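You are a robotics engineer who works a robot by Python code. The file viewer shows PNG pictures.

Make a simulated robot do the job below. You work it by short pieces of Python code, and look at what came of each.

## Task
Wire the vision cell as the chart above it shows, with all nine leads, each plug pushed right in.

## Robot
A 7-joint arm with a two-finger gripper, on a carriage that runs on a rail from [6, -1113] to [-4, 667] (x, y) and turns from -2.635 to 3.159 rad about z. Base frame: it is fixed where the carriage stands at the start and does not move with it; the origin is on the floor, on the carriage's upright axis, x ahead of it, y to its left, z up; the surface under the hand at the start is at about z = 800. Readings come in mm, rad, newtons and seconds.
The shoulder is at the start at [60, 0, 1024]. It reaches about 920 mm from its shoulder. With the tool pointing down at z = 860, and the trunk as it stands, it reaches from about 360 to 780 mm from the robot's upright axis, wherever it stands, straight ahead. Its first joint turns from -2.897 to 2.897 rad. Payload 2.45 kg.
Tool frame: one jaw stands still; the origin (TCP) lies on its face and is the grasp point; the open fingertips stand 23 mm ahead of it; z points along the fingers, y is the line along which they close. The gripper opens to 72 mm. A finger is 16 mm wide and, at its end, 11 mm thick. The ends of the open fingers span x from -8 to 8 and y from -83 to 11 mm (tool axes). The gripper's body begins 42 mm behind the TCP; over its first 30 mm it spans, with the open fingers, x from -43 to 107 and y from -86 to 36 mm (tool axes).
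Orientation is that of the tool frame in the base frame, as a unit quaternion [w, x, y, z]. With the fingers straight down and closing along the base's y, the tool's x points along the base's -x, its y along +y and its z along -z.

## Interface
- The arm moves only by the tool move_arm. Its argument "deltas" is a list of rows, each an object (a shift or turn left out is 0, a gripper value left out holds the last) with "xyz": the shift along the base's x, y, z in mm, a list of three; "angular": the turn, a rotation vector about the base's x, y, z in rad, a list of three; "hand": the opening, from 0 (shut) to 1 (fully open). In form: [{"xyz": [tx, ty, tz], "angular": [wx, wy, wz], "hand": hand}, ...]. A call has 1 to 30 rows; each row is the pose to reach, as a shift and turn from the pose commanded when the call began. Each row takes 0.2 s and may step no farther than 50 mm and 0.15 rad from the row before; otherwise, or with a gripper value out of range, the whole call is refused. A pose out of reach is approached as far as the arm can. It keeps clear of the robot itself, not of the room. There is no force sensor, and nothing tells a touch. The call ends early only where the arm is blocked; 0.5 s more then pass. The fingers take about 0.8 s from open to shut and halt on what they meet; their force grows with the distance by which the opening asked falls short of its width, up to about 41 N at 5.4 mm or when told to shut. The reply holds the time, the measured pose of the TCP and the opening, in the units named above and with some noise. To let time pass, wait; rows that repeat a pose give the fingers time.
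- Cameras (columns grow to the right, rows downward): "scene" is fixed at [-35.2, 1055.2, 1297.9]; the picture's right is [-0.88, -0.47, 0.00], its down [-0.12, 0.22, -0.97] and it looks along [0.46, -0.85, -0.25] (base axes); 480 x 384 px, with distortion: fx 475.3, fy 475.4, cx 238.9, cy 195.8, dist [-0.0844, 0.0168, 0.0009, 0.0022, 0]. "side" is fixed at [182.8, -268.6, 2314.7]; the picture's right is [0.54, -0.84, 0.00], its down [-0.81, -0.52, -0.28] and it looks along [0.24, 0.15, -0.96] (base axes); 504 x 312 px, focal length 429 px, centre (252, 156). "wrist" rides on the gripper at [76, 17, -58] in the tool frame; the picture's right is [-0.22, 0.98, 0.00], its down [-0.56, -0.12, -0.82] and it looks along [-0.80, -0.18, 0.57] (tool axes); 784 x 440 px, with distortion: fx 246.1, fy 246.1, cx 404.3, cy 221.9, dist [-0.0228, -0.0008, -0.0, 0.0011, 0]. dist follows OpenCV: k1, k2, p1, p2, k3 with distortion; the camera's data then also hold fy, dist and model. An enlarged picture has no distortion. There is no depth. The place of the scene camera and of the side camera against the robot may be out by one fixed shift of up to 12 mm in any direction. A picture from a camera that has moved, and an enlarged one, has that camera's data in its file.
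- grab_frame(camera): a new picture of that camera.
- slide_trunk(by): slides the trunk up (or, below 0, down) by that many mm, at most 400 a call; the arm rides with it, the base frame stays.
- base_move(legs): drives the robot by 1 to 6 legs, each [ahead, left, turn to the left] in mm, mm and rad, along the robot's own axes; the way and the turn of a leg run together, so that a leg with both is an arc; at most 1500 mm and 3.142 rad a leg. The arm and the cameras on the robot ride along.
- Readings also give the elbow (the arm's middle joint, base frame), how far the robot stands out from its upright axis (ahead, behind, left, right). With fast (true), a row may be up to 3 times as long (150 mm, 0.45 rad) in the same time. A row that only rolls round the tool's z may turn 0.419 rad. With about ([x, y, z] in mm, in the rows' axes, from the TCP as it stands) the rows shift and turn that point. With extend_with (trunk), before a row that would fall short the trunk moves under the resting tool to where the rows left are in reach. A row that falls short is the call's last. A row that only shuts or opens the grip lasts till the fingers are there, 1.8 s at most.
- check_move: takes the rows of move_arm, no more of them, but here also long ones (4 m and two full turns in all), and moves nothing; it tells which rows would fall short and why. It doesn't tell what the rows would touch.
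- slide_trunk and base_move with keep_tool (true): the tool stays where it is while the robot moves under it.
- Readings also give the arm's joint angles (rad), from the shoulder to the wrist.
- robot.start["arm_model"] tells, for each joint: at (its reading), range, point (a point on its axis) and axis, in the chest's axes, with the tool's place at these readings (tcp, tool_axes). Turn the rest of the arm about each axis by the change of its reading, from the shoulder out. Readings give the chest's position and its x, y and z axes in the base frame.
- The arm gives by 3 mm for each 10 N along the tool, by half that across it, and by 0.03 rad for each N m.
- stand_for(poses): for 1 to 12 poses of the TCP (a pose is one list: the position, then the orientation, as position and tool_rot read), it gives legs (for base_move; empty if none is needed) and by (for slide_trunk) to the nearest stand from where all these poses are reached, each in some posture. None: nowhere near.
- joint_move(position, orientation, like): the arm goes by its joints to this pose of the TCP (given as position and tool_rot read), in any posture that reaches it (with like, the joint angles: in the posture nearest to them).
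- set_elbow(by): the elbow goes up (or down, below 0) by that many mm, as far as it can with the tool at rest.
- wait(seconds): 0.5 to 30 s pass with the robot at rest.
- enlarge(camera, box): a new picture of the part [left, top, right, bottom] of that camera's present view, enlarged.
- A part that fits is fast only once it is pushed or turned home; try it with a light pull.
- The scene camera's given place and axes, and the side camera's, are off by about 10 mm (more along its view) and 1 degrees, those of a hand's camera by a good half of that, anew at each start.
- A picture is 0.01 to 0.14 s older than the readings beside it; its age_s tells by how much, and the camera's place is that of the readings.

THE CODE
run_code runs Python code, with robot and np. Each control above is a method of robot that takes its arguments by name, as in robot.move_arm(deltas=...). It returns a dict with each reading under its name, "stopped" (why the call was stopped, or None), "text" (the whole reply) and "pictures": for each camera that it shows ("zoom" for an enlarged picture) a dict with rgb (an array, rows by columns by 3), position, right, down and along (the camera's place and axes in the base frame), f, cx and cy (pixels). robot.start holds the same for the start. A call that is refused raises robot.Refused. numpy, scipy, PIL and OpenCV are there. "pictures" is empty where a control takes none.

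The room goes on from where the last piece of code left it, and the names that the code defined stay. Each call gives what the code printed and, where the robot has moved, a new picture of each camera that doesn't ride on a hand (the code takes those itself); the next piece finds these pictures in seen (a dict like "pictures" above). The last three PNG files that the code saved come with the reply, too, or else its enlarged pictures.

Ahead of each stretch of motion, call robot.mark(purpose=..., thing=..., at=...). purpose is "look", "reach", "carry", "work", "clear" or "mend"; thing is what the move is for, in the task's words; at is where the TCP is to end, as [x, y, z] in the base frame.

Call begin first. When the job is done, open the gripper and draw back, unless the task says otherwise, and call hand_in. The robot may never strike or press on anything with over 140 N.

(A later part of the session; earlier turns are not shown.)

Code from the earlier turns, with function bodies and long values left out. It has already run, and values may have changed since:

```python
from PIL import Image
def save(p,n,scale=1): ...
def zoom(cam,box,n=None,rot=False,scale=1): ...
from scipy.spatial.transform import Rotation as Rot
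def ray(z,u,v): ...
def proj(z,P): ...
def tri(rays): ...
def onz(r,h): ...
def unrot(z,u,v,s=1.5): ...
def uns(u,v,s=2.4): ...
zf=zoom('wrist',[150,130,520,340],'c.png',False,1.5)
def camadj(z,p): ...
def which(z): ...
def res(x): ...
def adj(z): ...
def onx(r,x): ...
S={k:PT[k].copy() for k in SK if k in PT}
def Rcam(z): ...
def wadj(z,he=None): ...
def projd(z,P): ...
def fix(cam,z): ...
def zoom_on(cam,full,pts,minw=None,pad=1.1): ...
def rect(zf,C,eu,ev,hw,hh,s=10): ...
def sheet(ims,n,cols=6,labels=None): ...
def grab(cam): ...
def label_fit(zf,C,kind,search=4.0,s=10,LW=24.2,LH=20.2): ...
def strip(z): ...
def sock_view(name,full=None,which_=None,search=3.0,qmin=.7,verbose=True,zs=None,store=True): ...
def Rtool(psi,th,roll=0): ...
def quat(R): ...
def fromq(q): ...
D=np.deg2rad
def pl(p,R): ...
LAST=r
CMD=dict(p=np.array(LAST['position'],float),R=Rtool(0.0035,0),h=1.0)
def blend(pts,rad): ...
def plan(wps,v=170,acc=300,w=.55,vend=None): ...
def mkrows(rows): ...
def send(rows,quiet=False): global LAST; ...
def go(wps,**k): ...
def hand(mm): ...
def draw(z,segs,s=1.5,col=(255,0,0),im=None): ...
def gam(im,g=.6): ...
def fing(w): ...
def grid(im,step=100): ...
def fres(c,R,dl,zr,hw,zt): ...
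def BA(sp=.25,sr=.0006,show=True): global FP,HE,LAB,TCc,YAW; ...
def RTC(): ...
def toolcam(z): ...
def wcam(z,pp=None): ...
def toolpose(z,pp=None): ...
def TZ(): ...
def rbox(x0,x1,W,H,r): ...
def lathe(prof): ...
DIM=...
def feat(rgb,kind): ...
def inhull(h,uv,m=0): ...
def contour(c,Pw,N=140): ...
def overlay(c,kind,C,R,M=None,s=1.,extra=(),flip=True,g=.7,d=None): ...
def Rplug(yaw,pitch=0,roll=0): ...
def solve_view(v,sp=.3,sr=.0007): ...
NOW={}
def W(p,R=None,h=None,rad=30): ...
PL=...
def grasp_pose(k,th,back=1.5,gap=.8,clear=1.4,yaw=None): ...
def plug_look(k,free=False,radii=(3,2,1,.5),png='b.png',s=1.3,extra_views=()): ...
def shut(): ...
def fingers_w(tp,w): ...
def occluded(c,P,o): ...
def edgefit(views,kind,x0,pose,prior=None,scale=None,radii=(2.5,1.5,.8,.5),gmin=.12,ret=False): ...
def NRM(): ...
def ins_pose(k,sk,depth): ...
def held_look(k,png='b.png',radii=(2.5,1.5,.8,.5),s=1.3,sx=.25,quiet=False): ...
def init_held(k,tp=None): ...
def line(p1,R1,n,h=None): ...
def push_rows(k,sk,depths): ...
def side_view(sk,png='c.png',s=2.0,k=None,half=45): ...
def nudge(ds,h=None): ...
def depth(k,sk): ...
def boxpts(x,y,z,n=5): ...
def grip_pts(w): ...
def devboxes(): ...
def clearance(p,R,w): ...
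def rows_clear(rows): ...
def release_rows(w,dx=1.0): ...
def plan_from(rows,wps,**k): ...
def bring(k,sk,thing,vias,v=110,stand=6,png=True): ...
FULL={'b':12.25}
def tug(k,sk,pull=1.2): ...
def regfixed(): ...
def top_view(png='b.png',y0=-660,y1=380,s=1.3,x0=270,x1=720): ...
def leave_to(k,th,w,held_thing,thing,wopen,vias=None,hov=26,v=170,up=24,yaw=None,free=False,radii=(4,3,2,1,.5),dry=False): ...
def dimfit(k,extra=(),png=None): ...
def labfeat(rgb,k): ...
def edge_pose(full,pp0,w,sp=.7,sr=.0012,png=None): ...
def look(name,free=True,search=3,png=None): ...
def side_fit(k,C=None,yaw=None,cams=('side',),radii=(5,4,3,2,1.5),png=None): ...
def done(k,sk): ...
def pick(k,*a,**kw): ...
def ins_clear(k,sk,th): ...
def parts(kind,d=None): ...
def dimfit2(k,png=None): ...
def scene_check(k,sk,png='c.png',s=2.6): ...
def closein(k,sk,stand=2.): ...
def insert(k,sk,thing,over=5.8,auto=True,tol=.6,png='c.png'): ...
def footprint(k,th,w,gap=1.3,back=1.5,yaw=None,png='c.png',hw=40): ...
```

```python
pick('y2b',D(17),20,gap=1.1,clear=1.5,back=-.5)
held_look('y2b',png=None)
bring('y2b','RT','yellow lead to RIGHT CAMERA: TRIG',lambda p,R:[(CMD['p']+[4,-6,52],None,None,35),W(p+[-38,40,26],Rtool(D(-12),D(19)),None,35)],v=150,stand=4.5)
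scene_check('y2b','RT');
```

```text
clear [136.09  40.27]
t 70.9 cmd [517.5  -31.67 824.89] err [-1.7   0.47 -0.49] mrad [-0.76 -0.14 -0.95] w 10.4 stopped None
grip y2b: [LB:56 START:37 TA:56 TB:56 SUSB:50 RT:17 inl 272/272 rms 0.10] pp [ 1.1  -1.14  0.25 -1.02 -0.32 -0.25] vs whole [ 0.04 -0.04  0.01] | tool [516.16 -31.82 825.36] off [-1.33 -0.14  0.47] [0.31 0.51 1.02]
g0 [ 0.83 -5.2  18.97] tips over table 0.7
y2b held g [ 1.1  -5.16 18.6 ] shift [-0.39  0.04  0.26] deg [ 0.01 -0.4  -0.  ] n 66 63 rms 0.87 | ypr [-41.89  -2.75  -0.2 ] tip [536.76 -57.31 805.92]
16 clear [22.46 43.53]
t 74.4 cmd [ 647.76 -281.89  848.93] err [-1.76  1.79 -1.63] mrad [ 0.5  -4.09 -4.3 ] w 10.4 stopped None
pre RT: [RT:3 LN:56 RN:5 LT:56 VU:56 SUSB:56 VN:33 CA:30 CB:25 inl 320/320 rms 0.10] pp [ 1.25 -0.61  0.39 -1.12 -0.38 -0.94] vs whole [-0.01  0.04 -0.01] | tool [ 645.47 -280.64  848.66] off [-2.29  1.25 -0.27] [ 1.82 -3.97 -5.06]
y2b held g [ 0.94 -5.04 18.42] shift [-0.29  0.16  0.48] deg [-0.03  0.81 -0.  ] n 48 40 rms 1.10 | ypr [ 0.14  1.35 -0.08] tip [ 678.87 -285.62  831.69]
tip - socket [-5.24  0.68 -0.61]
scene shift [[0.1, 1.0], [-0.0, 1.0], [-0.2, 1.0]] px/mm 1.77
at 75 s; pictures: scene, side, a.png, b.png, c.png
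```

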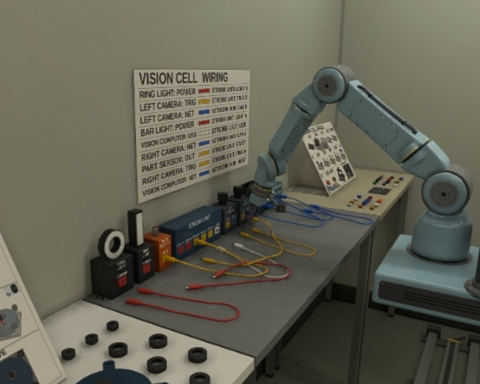

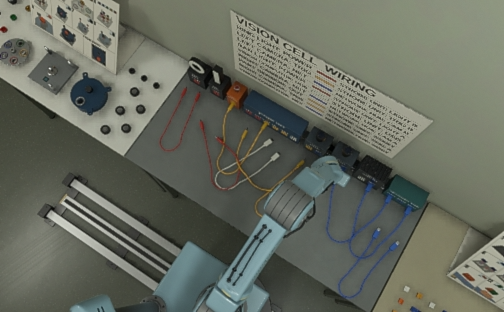

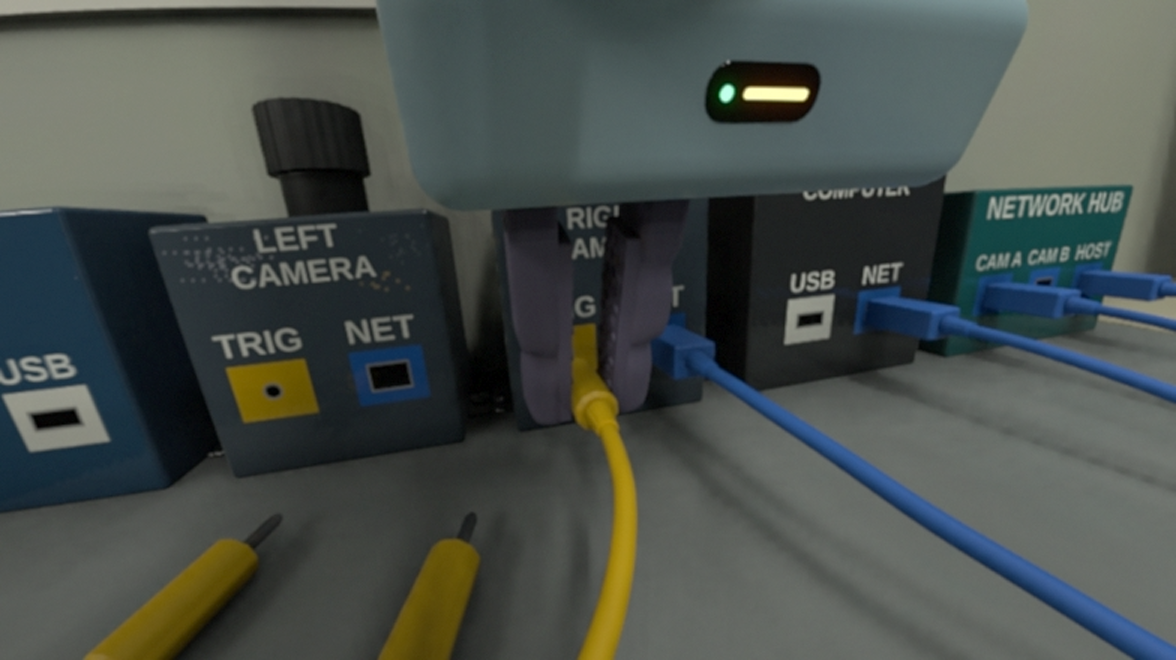

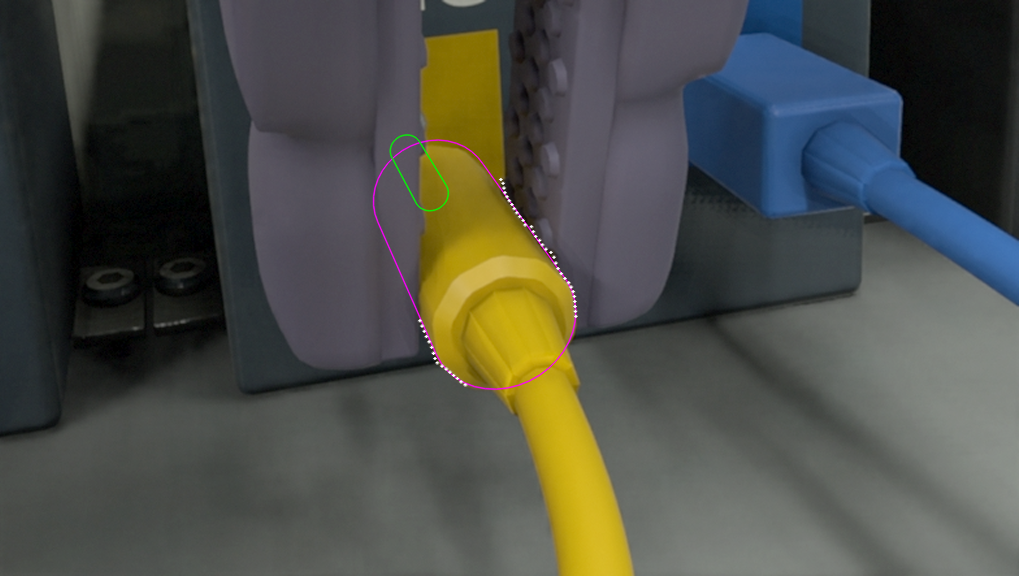

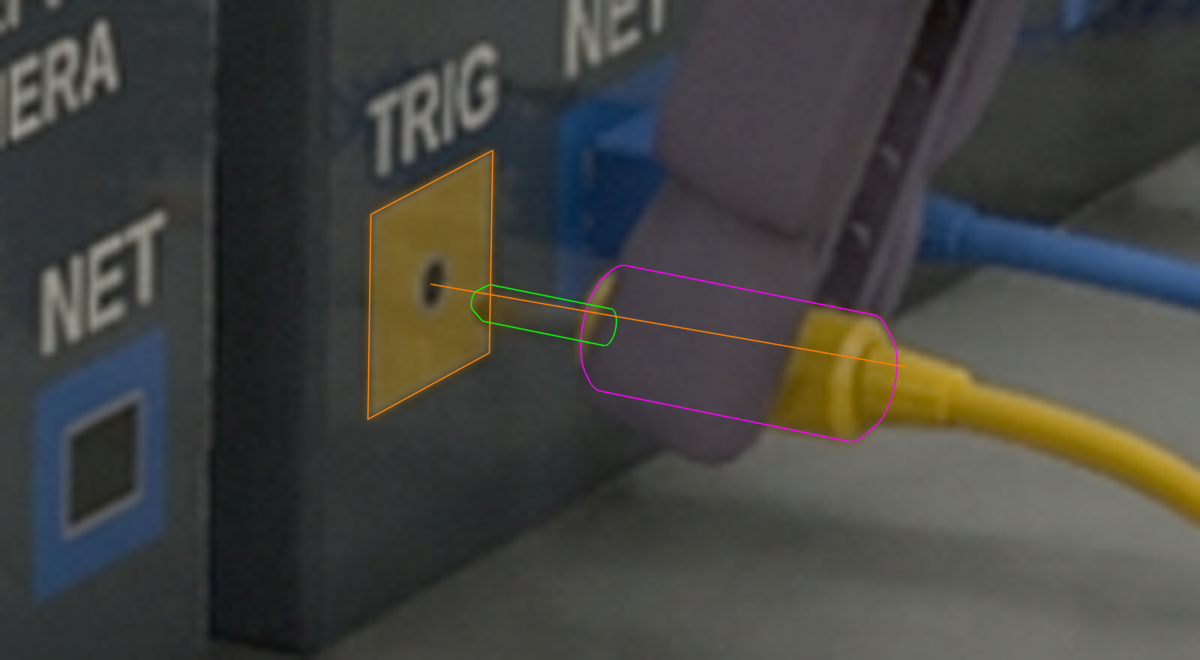

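```python
def held_look(k,png='b.png',radii=(2.5,1.5,.8,.5),s=1.3,sx=.25,sp=.02,keep=False):
    q=PL[k];kind=q['kind'];d=DIM[kind];p,R=NOW['p'],NOW['R']
    g0,Rg0=q['g0'].copy(),q['Rg0'];g0[1]=-q['wg']/2
    if q.get('kept') and not keep: sp=min(sp,.0025)
    C0=p+R@g0;pts=C0+np.array([[a,b,c] for a in(-24,34) for b in(-16,16) for c in(-10,10)])@(R@Rg0).T
    z=zoom_on('wrist',NOW['full'],pts);c=wcam(z,NOW['pp']);occ=fingers_w((p,R),NOW['w'])
    def pose(x): return p+R@(g0+Rg0@x[:3]),R@Rg0@Rplug(x[3],x[4],x[5]),d
    def prior(x): return [x[0]/sx,x[1]/.1,x[2]/.5,x[3]/.002,x[4]/sp,x[5]/(.005 if kind in'bw' else .001)]
    x,info=edgefit([(c,occ)],kind,np.zeros(6),pose,prior=prior,scale=[1,1,1,.05,.05,.05],radii=radii)
    C,Rp,_=pose(x);q['g']=R.T@(C-p);q['Rg']=R.T@Rp;e=Rot.from_matrix(Rp).as_euler('ZYX',degrees=True)
    tip=C+Rp[:,0]*(d['L']/2+d['Ln'])
    print(k,'held g',q['g'],'shift',x[:3],'deg',np.rad2deg(x[3:]),'n',info['n'],info['inl'],'rms %.2f'%info['rms'],'| ypr',e*[1,-1,1],'tip',tip)
    q.update(C=C,Rw=Rp,tip=tip,view=(c,occ))
    if keep: q['g0']=g0+Rg0@(x[:3]*[.5,0,.75]);q['Rg0']=Rg0@Rplug(0,x[4]*.75,0);q['kept']=True
    im=overlay(c,kind,C,Rp,info['M'][0],s)
    if png: Image.fromarray(np.ascontiguousarray(im)).save(png)
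    return im
q=PL['y2b'];q['g0']=q['g0']+q['Rg0']@[-.2,0,.2];q['Rg0']=q['Rg0']@Rplug(0,D(-.3),0);q['kept']=True
held_look('y2b',png=None);print(PL['y2b']['tip']-S['RT'],clearance(*ins_pose('y2b','RT',14.2),10.4))
insert('y2b','RT','yellow plug into RIGHT CAMERA: TRIG',over=4.8)
top_view('b.png',y0=-400,y1=380,s=1.7)
f=grab('scene');z=zoom('scene',[160,225,320,310],'a.png',False,2.6)
```

```text
y2b held g [ 1.07 -5.04 18.46] shift [-0.2   0.16  0.21] deg [-0.13  0.09 -0.  ] n 50 39 rms 1.14 | ypr [ 0.03  0.32 -0.08] tip [ 678.76 -285.67  831.11]
[-5.34  0.63 -1.19] (np.float64(3.7068555373447225), np.float64(59.80647230340185))
t 76.8 cmd [ 672.18 -282.59  850.31] err [-6.48  2.99 -0.81] mrad [-0.29  8.32 -0.33] w 10.4 stopped None
in RT: [LN:56 RN:13 LT:56 VU:56 VN:34 CA:28 CB:26 inl 269/269 rms 0.08] pp [-0.05  0.39 -1.06  0.64  0.21  0.06] vs whole [ 0.   -0.   -0.01] | tool [ 664.8  -281.22  850.81] off [-7.38  1.36  0.5 ] [-0.77 10.73 -2.22]
depth 13.86 lat 0.09 up 0.04 give [-5.09  0.11  0.76]
t 77.6 cmd [ 665.89 -282.62  850.31] err [-0.39  2.92 -1.11] mrad [-2.54  0.42  1.3 ] w 10.4 stopped None
pull RT: [LN:56 RN:13 LT:56 VU:56 VN:34 CA:28 CB:26 inl 269/269 rms 0.08] pp [-0.12 -1.06 -0.32 -0.49  0.21 -1.08] vs whole [0.02 0.07 0.  ] | tool [ 664.58 -281.23  850.53] off [-1.31  1.39  0.22] [-3.13  0.16  0.33]
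depth 13.85 lat 0.13 up 0.13 give [0.98 0.14 0.49]
HOLDS -0.01
at 78 s; pictures: scene, side, c.png, b.png, a.png
```

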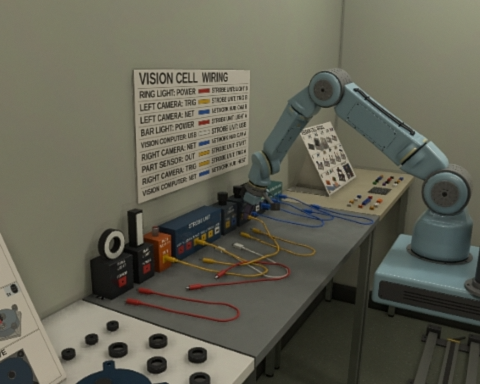

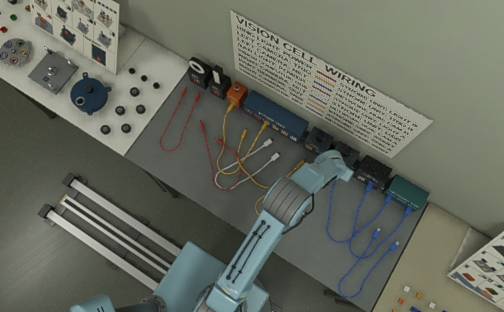

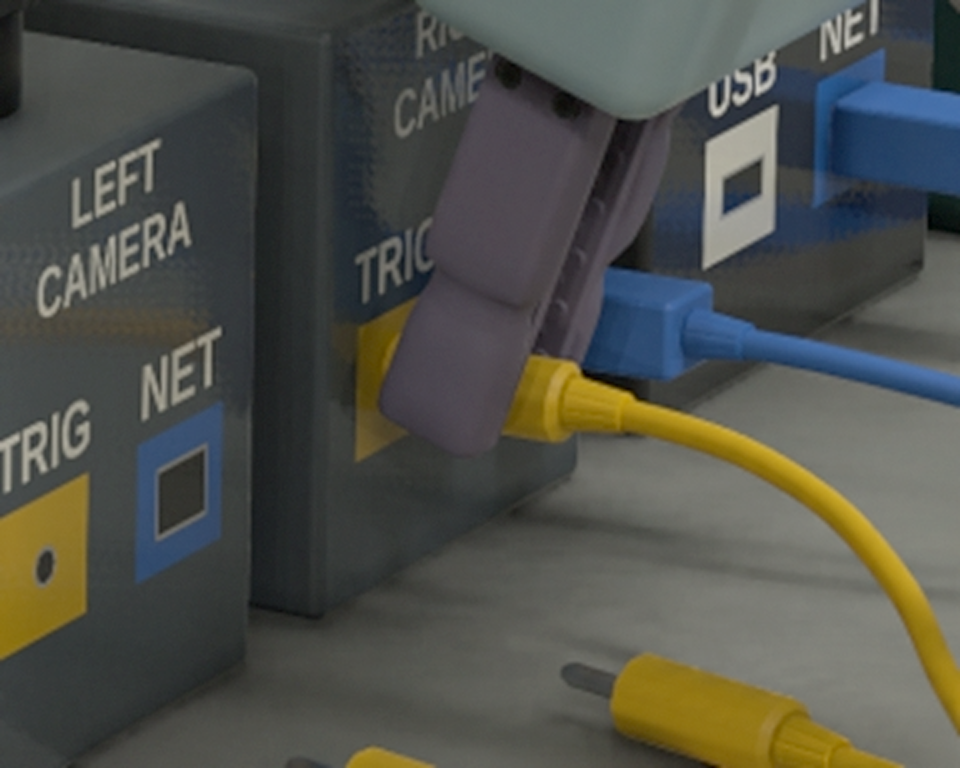

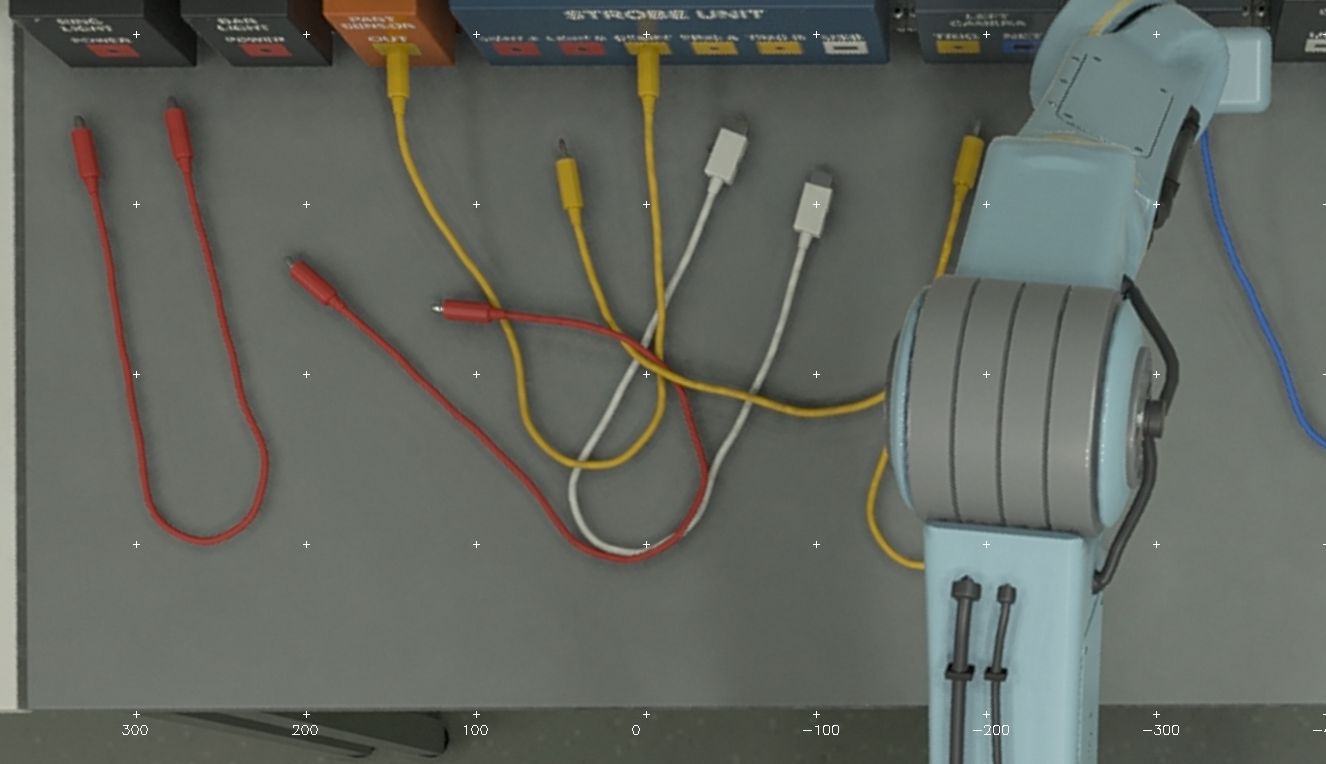

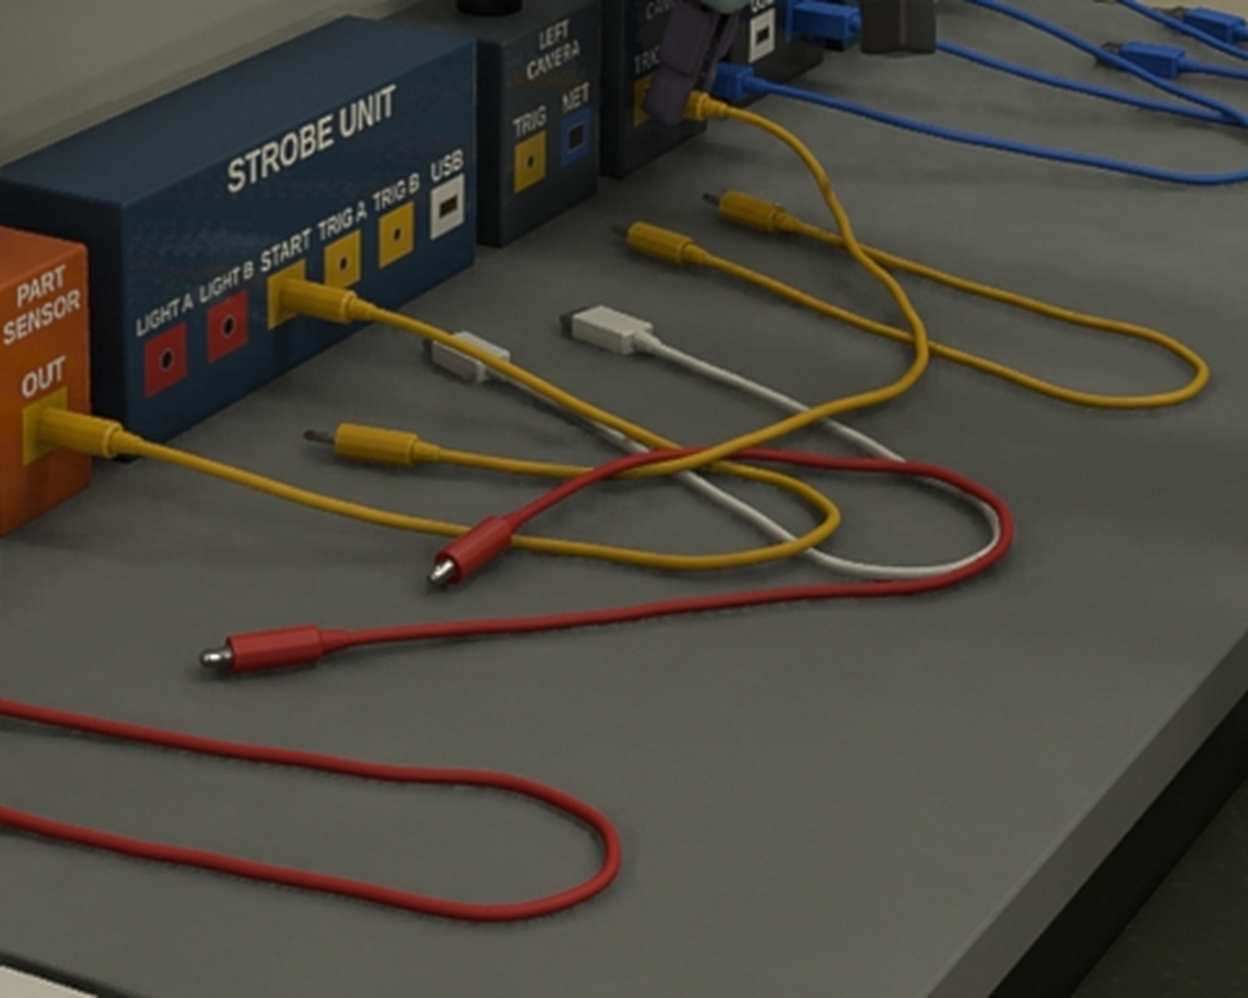

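```python
side_fit('wb');side_fit('wa');done('y2b','RT')
TH=D(23.5)
leave_to('wb',TH,25,'yellow plug in RIGHT CAMERA: TRIG','white lead for VISION COMPUTER: USB',17,v=170,up=24)
plug_look('wa',png=None);
```

```text
side fit wb [596.3  -98.27 804.8 ] yaw -15.3 moved [-0.62 -0.65 -0.12] 125 121 1.62
side fit wa [628.03 -47.12 804.8 ] yaw -20.6 moved [-0.8  -0.3   0.05] 124 111 1.73
13 clear [ 4.18 55.11]
t 80.9 cmd [586.09 -86.47 852.25] err [-0.59  0.77 -0.05] mrad [ 0.06  0.15 -3.57] w 25.0 stopped None
hover wb: [TA:56 TB:56 START:37 LB:56 LA:53 LT:27 RT:37 inl 322/322 rms 0.13] pp [ 0.79 -0.22 -0.95 -0.25  0.32 -1.94] vs whole [-0.09  0.18  0.03] | tool [585.42 -86.91 851.94] off [-0.66 -0.45 -0.3 ] [-1.49 -0.79 -2.17]
wb C [596.99 -97.72 805.01] moved [0.7  0.54 0.21] ypr [-15.84  -0.31   0.23] n 119 119 rms 0.29
wa C [628.71 -46.72 804.9 ] moved [0.69 0.4  0.1 ] ypr [-21.78  -0.07  -0.32] n 117 109 rms 0.33
at 81 s; pictures: scene, side, a.png, b.png
```

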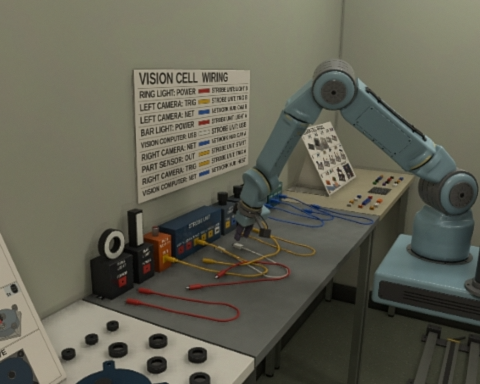

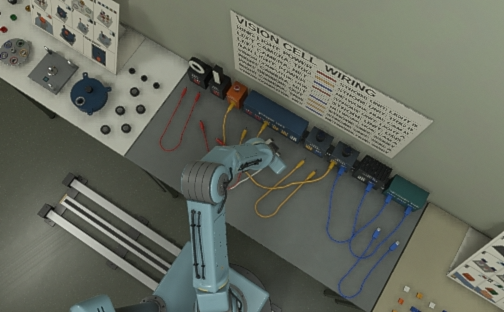

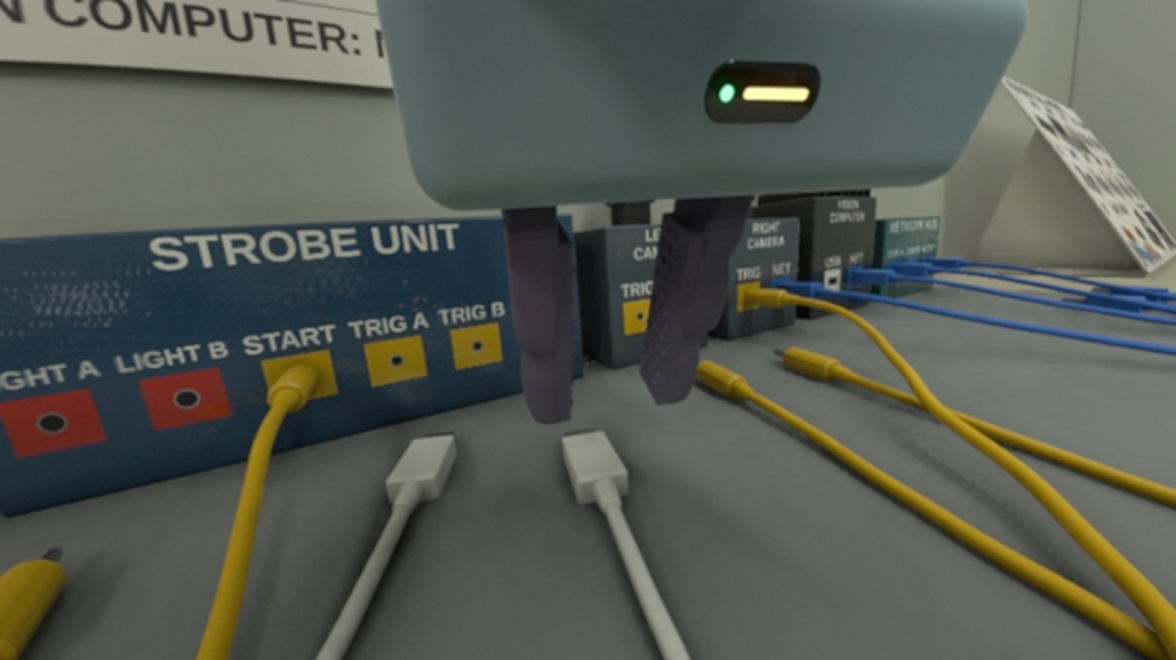

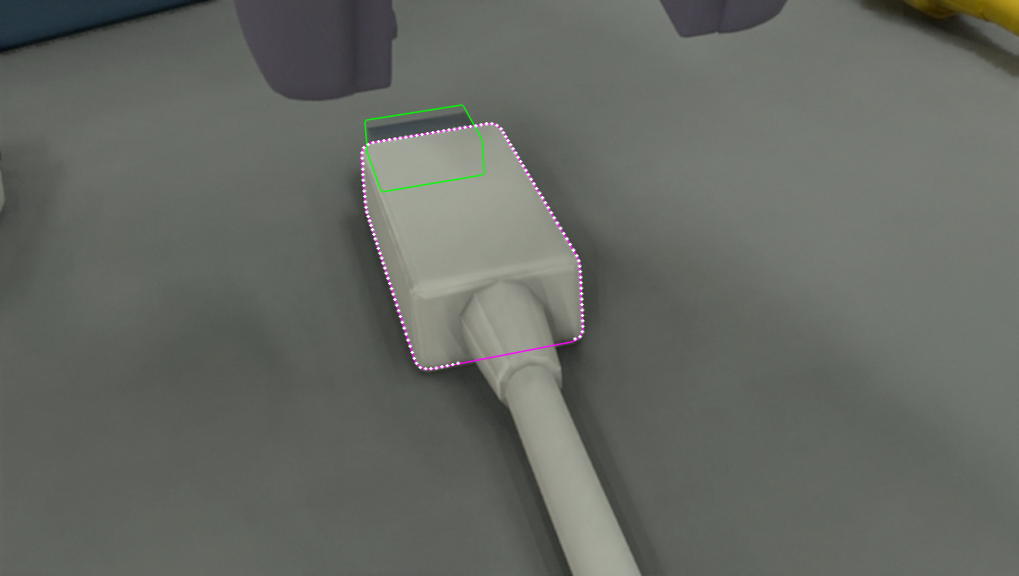

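```python
pick('wb',TH,25,gap=1.3,clear=1.2,back=2.5)
held_look('wb',png=None,keep=True)
bring('wb','VU','white lead to VISION COMPUTER: USB',lambda p,R:[(CMD['p']+[-2,-12,44],None,None,30),W([585,-300,876],Rtool(D(-30),TH),None,50),W(p+[-30,4,10],Rtool(D(-4),TH),None,25)],v=140,stand=5)
top_view('c.png',y0=-500,y1=280,s=1.7)
```

```text
clear [72.69 28.91]
t 82.9 cmd [589.1  -85.18 826.08] err [-0.3   1.98 -0.18] mrad [-4.02  3.03  3.09] w 14.8 stopped None
grip wb: [TA:56 START:37 TB:56 LB:56 LA:34 LN:8 RT:40 inl 287/287 rms 0.14] pp [ 2.14 -1.06  0.78 -0.13 -0.57 -0.33] vs whole [ 0.08  0.02 -0.03] | tool [588.81 -85.05 826.37] off [-0.29  0.13  0.29] [-3.86  2.05  2.23]
g0 [-1.87 -7.4  24.12] tips over table 1.8
wb held g [-2.01 -7.41 23.88] shift [ 0.03 -0.01  0.27] deg [-0.1  -0.43  0.24] n 70 61 rms 0.68 | ypr [-15.69  -0.74   0.06] tip [ 619.85 -101.51  804.97]
18 clear [19.55 32.23]
t 87.0 cmd [ 645.67 -389.4   853.55] err [-1.37  2.1   0.45] mrad [ 0.94  3.11 -0.83] w 14.8 stopped None
pre VU: [VU:9 RN:36 VN:4 RT:36 CA:34 LN:56 CB:32 HOST:34 inl 241/241 rms 0.06] pp [-0.26 -1.27 -0.36 -0.41  0.23  0.05] vs whole [-0.48 -0.64  0.2 ] | tool [ 644.18 -388.2   854.51] off [-1.49  1.2   0.96] [ 0.59  3.35 -1.53]
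wb held g [-1.85 -7.34 23.88] shift [-0.14  0.06  0.01] deg [-0.02  0.2   0.11] n 70 68 rms 1.01 | ypr [ 0.39  0.08 -0.  ] tip [ 678.59 -395.34  833.47]
tip - socket [-6.06  1.79  1.17]
at 87 s; pictures: scene, side, a.png, b.png, c.png
```

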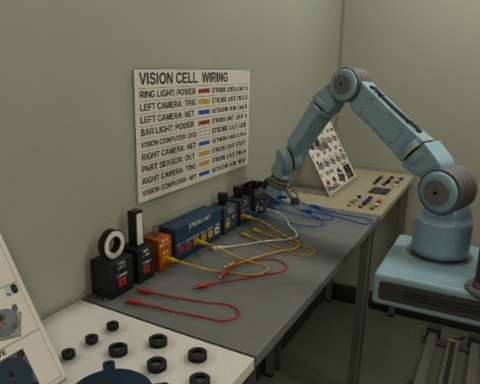

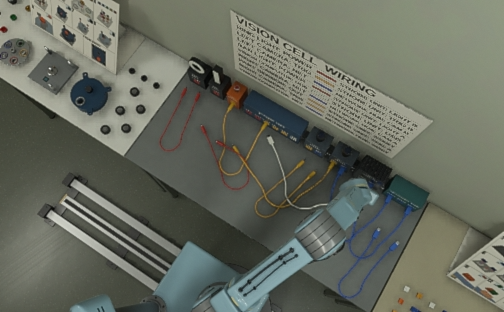

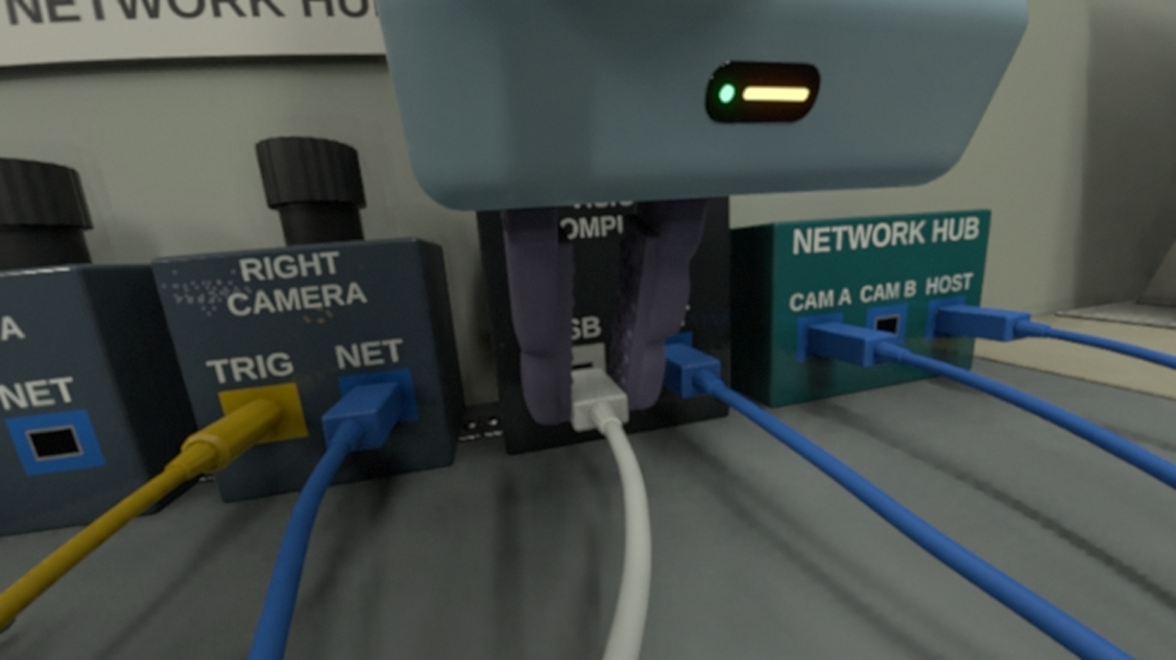

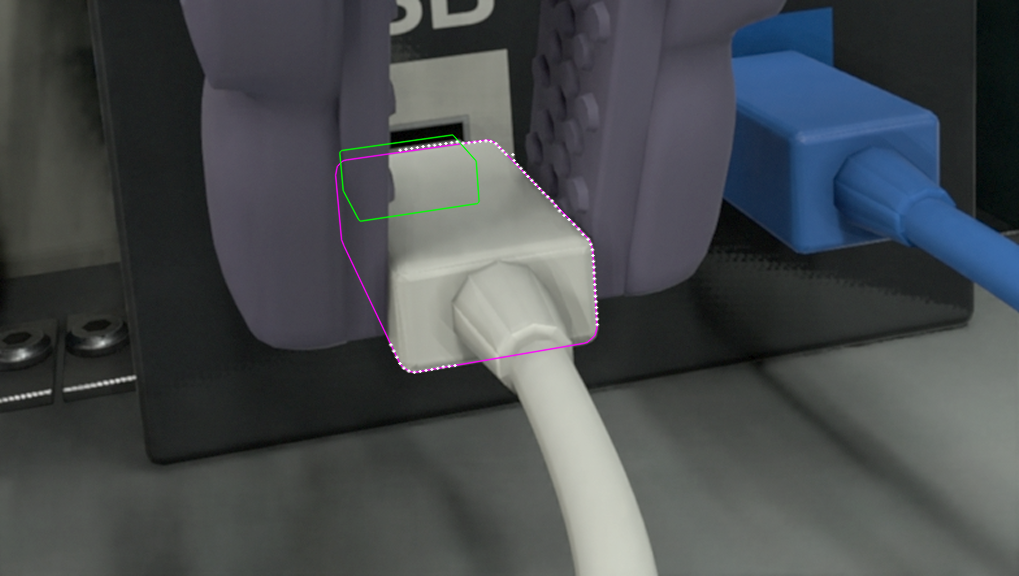

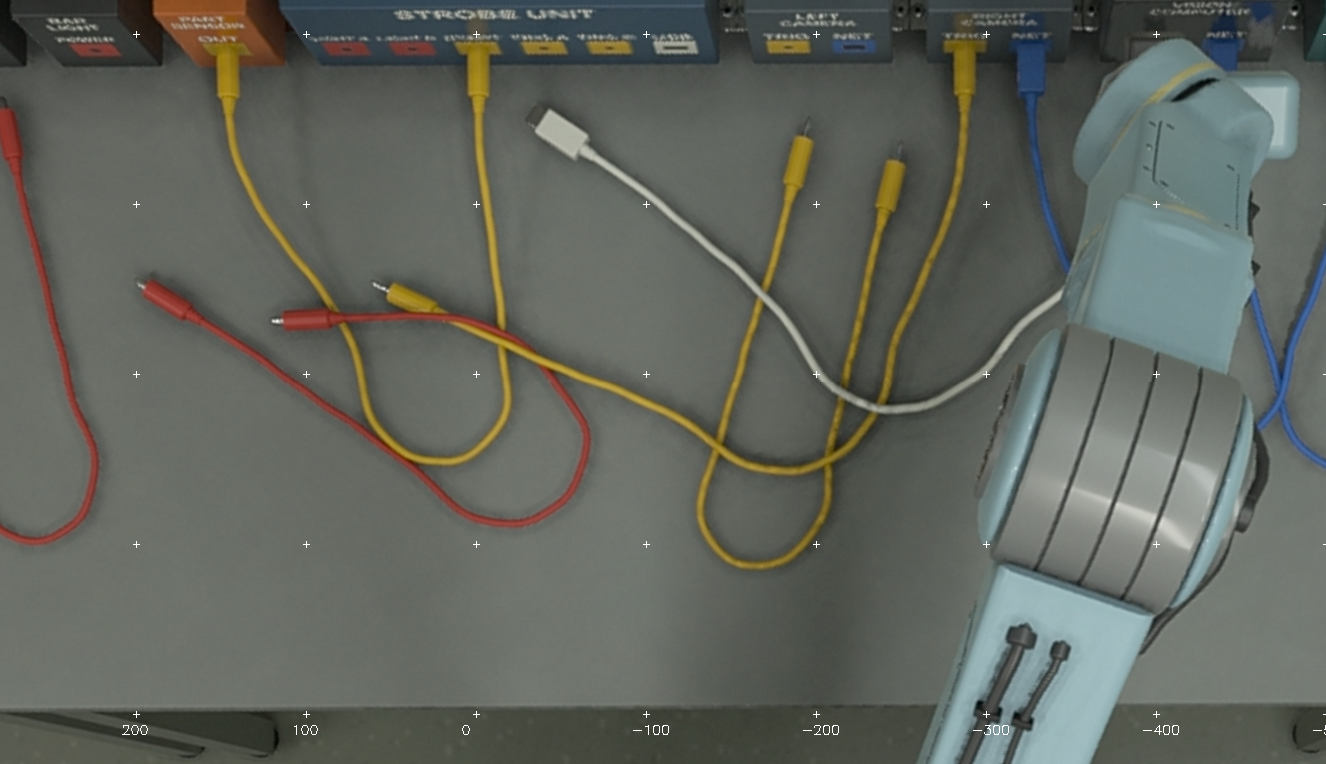

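```python
robot.mark(purpose='work',thing='white plug into VISION COMPUTER: USB',at=list(map(float,ins_pose('wb','VU',9)[0])))
closein('wb','VU',2.8);scene_check('wb','VU');
```

```text
t 87.7 cmd [ 648.97 -391.14  852.42] err [-0.67  1.64 -1.02] mrad [0.88 1.79 1.15] w 14.8 stopped None
near VU: [VU:10 RN:36 VN:3 RT:36 CA:34 LN:42 CB:29 HOST:34 inl 224/224 rms 0.07] pp [-0.69 -0.13  0.44  0.37  0.03 -1.01] vs whole [-0.69 -0.13  0.44] | tool [ 647.47 -390.41  852.74] off [-1.5   0.73  0.32] [ 0.39  0.63 -0.  ]
wb held g [-1.85 -7.36 23.86] shift [-0.14  0.04  0.03] deg [-0.1   0.23  0.18] n 70 70 rms 0.65 | ypr [0.28 0.18 0.06] tip [ 681.9  -397.62  831.78]
tip - socket [-2.75 -0.48 -0.51]
scene shift [] px/mm 1.67
at 88 s; pictures: scene, side, b.png, c.png
```

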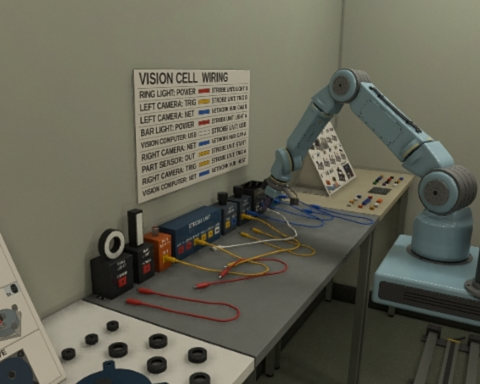

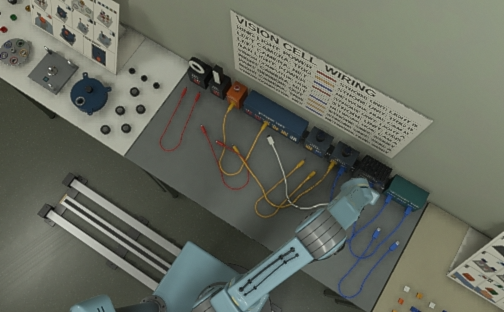

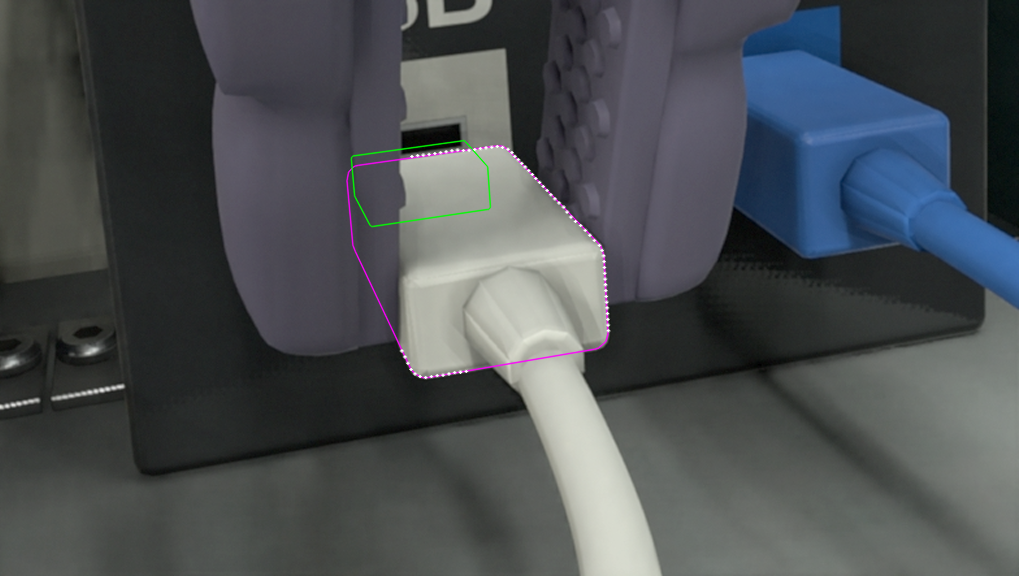

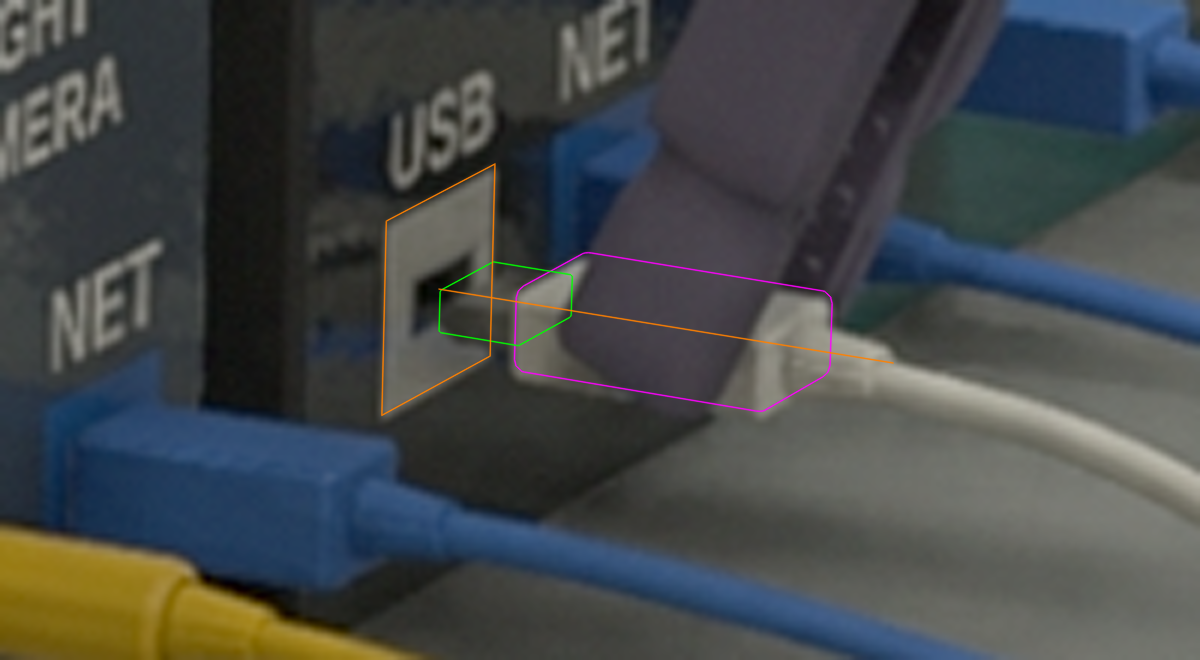

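```python
print(clearance(*ins_pose('wb','VU',9.2),14.8))
insert('wb','VU','white plug into VISION COMPUTER: USB',over=5.5,auto=False)
held_look('wb');
```

```text
(np.float64(5.836398717180941), np.float64(55.885002242007886))
t 89.3 cmd [ 666.28 -390.56  853.04] err [-6.18  1.36  0.26] mrad [ 7.06 13.12 -3.76] w 14.8 stopped None
in VU: [VU:6 RN:36 VN:8 RT:33 CA:34 CB:30 HOST:34 inl 181/181 rms 0.07] pp [ 0.55 -0.33 -0.83 -1.3   0.1  -0.04] vs whole [ 0.55 -0.33 -0.83] | tool [ 659.39 -389.89  853.96] off [-6.9   0.67  0.93] [ 4.91 13.25 -3.74]
depth 8.94 lat -0.07 up 0.02 give [-5.4  -0.06  0.6 ]
NOT PULLED
wb held g [-1.85 -7.38 23.96] shift [-0.1   0.02 -0.07] deg [-0.1   0.11  0.08] n 70 70 rms 0.40 | ypr [ 0.06 -0.84  0.16] tip [ 693.49 -397.18  832.3 ]
at 89 s; pictures: scene, side, c.png, b.png
```

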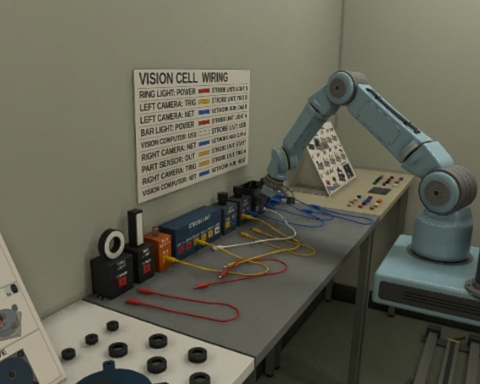

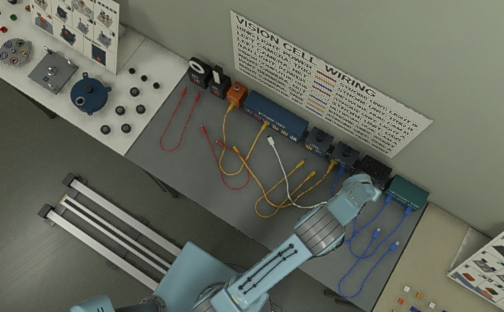

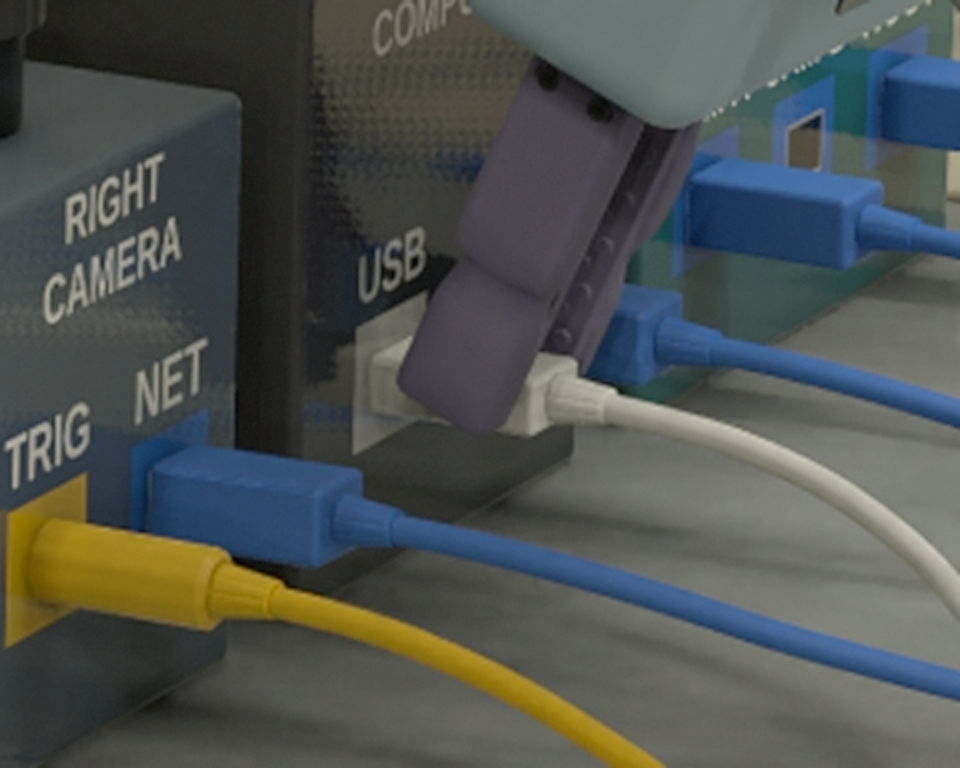

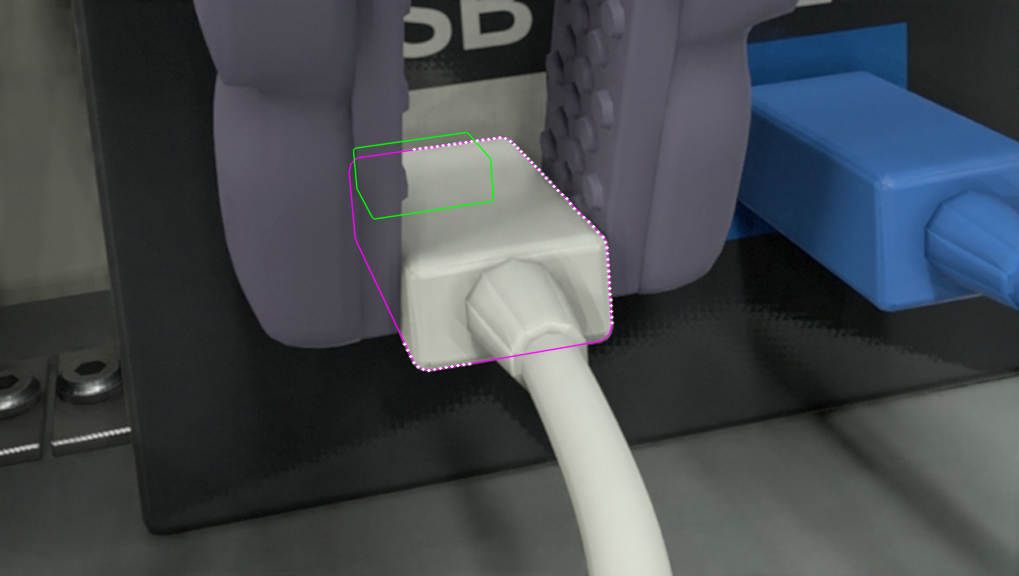

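```python
FULL['w']=9.
tug('wb','VU',1.1)
side_fit('wa',C=(641,-50),yaw=55,cams=('side','scene'),png='b.png')
c=toolcam(zf)
for uv in((300,578),(600,560),(900,537)):
    print('body edge',onz(ray(c,*uns(*uv,1.5)),-42.))
for th in(20,25,30):
    print(th,[(yw,round(clearance(*grasp_pose('wa',D(th),gap=3,back=3,yaw=D(yw)),30)[0],1)) for yw in(25,30,35,40,45,50,55)])
z=zoom('scene',[170,228,290,300],'a.png',False,2.6)
top_view('c.png',y0=-200,y1=240,s=3,x0=400,x1=700)
```

```text
t 89.9 cmd [ 659.78 -390.59  853.04] err [ 0.02  1.39 -0.14] mrad [3.49 0.97 3.67] w 14.8 stopped None
pull VU: [VU:6 RN:36 VN:8 RT:33 CA:34 CB:29 HOST:34 inl 180/180 rms 0.08] pp [ 0.06  0.29 -1.32 -0.15  0.75  0.11] vs whole [ 0.06  0.29 -1.32] | tool [ 659.11 -389.91  853.63] off [-0.67  0.68  0.59] [ 2.32  1.18 -1.37]
depth 8.95 lat -0.06 up 0.11 give [ 0.83 -0.05  0.27]
HOLDS 0.0
side fit wa [639.16 -53.43 804.8 ] yaw 57.1 moved [10.44 -6.71 -0.1 ] 241 177 1.32
body edge [ 14.45 -48.53 -42.  ]
body edge [ 14.46 -16.77 -42.  ]
body edge [ 15.88  10.64 -42.  ]
20 [(25, np.float64(12.6)), (30, np.float64(9.5)), (35, np.float64(3.9)), (40, np.float64(-1.4)), (45, np.float64(-6.3)), (50, np.float64(-10.8)), (55, np.float64(-14.9))]
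25 [(25, np.float64(19.2)), (30, np.float64(15.0)), (35, np.float64(9.1)), (40, np.float64(3.4)), (45, np.float64(-1.8)), (50, np.float64(-6.8)), (55, np.float64(-11.3))]
30 [(25, np.float64(25.9)), (30, np.float64(20.4)), (35, np.float64(14.2)), (40, np.float64(8.3)), (45, np.float64(2.6)), (50, np.float64(-2.7)), (55, np.float64(-7.7))]
at 90 s; pictures: scene, side, b.png, a.png, c.png
```

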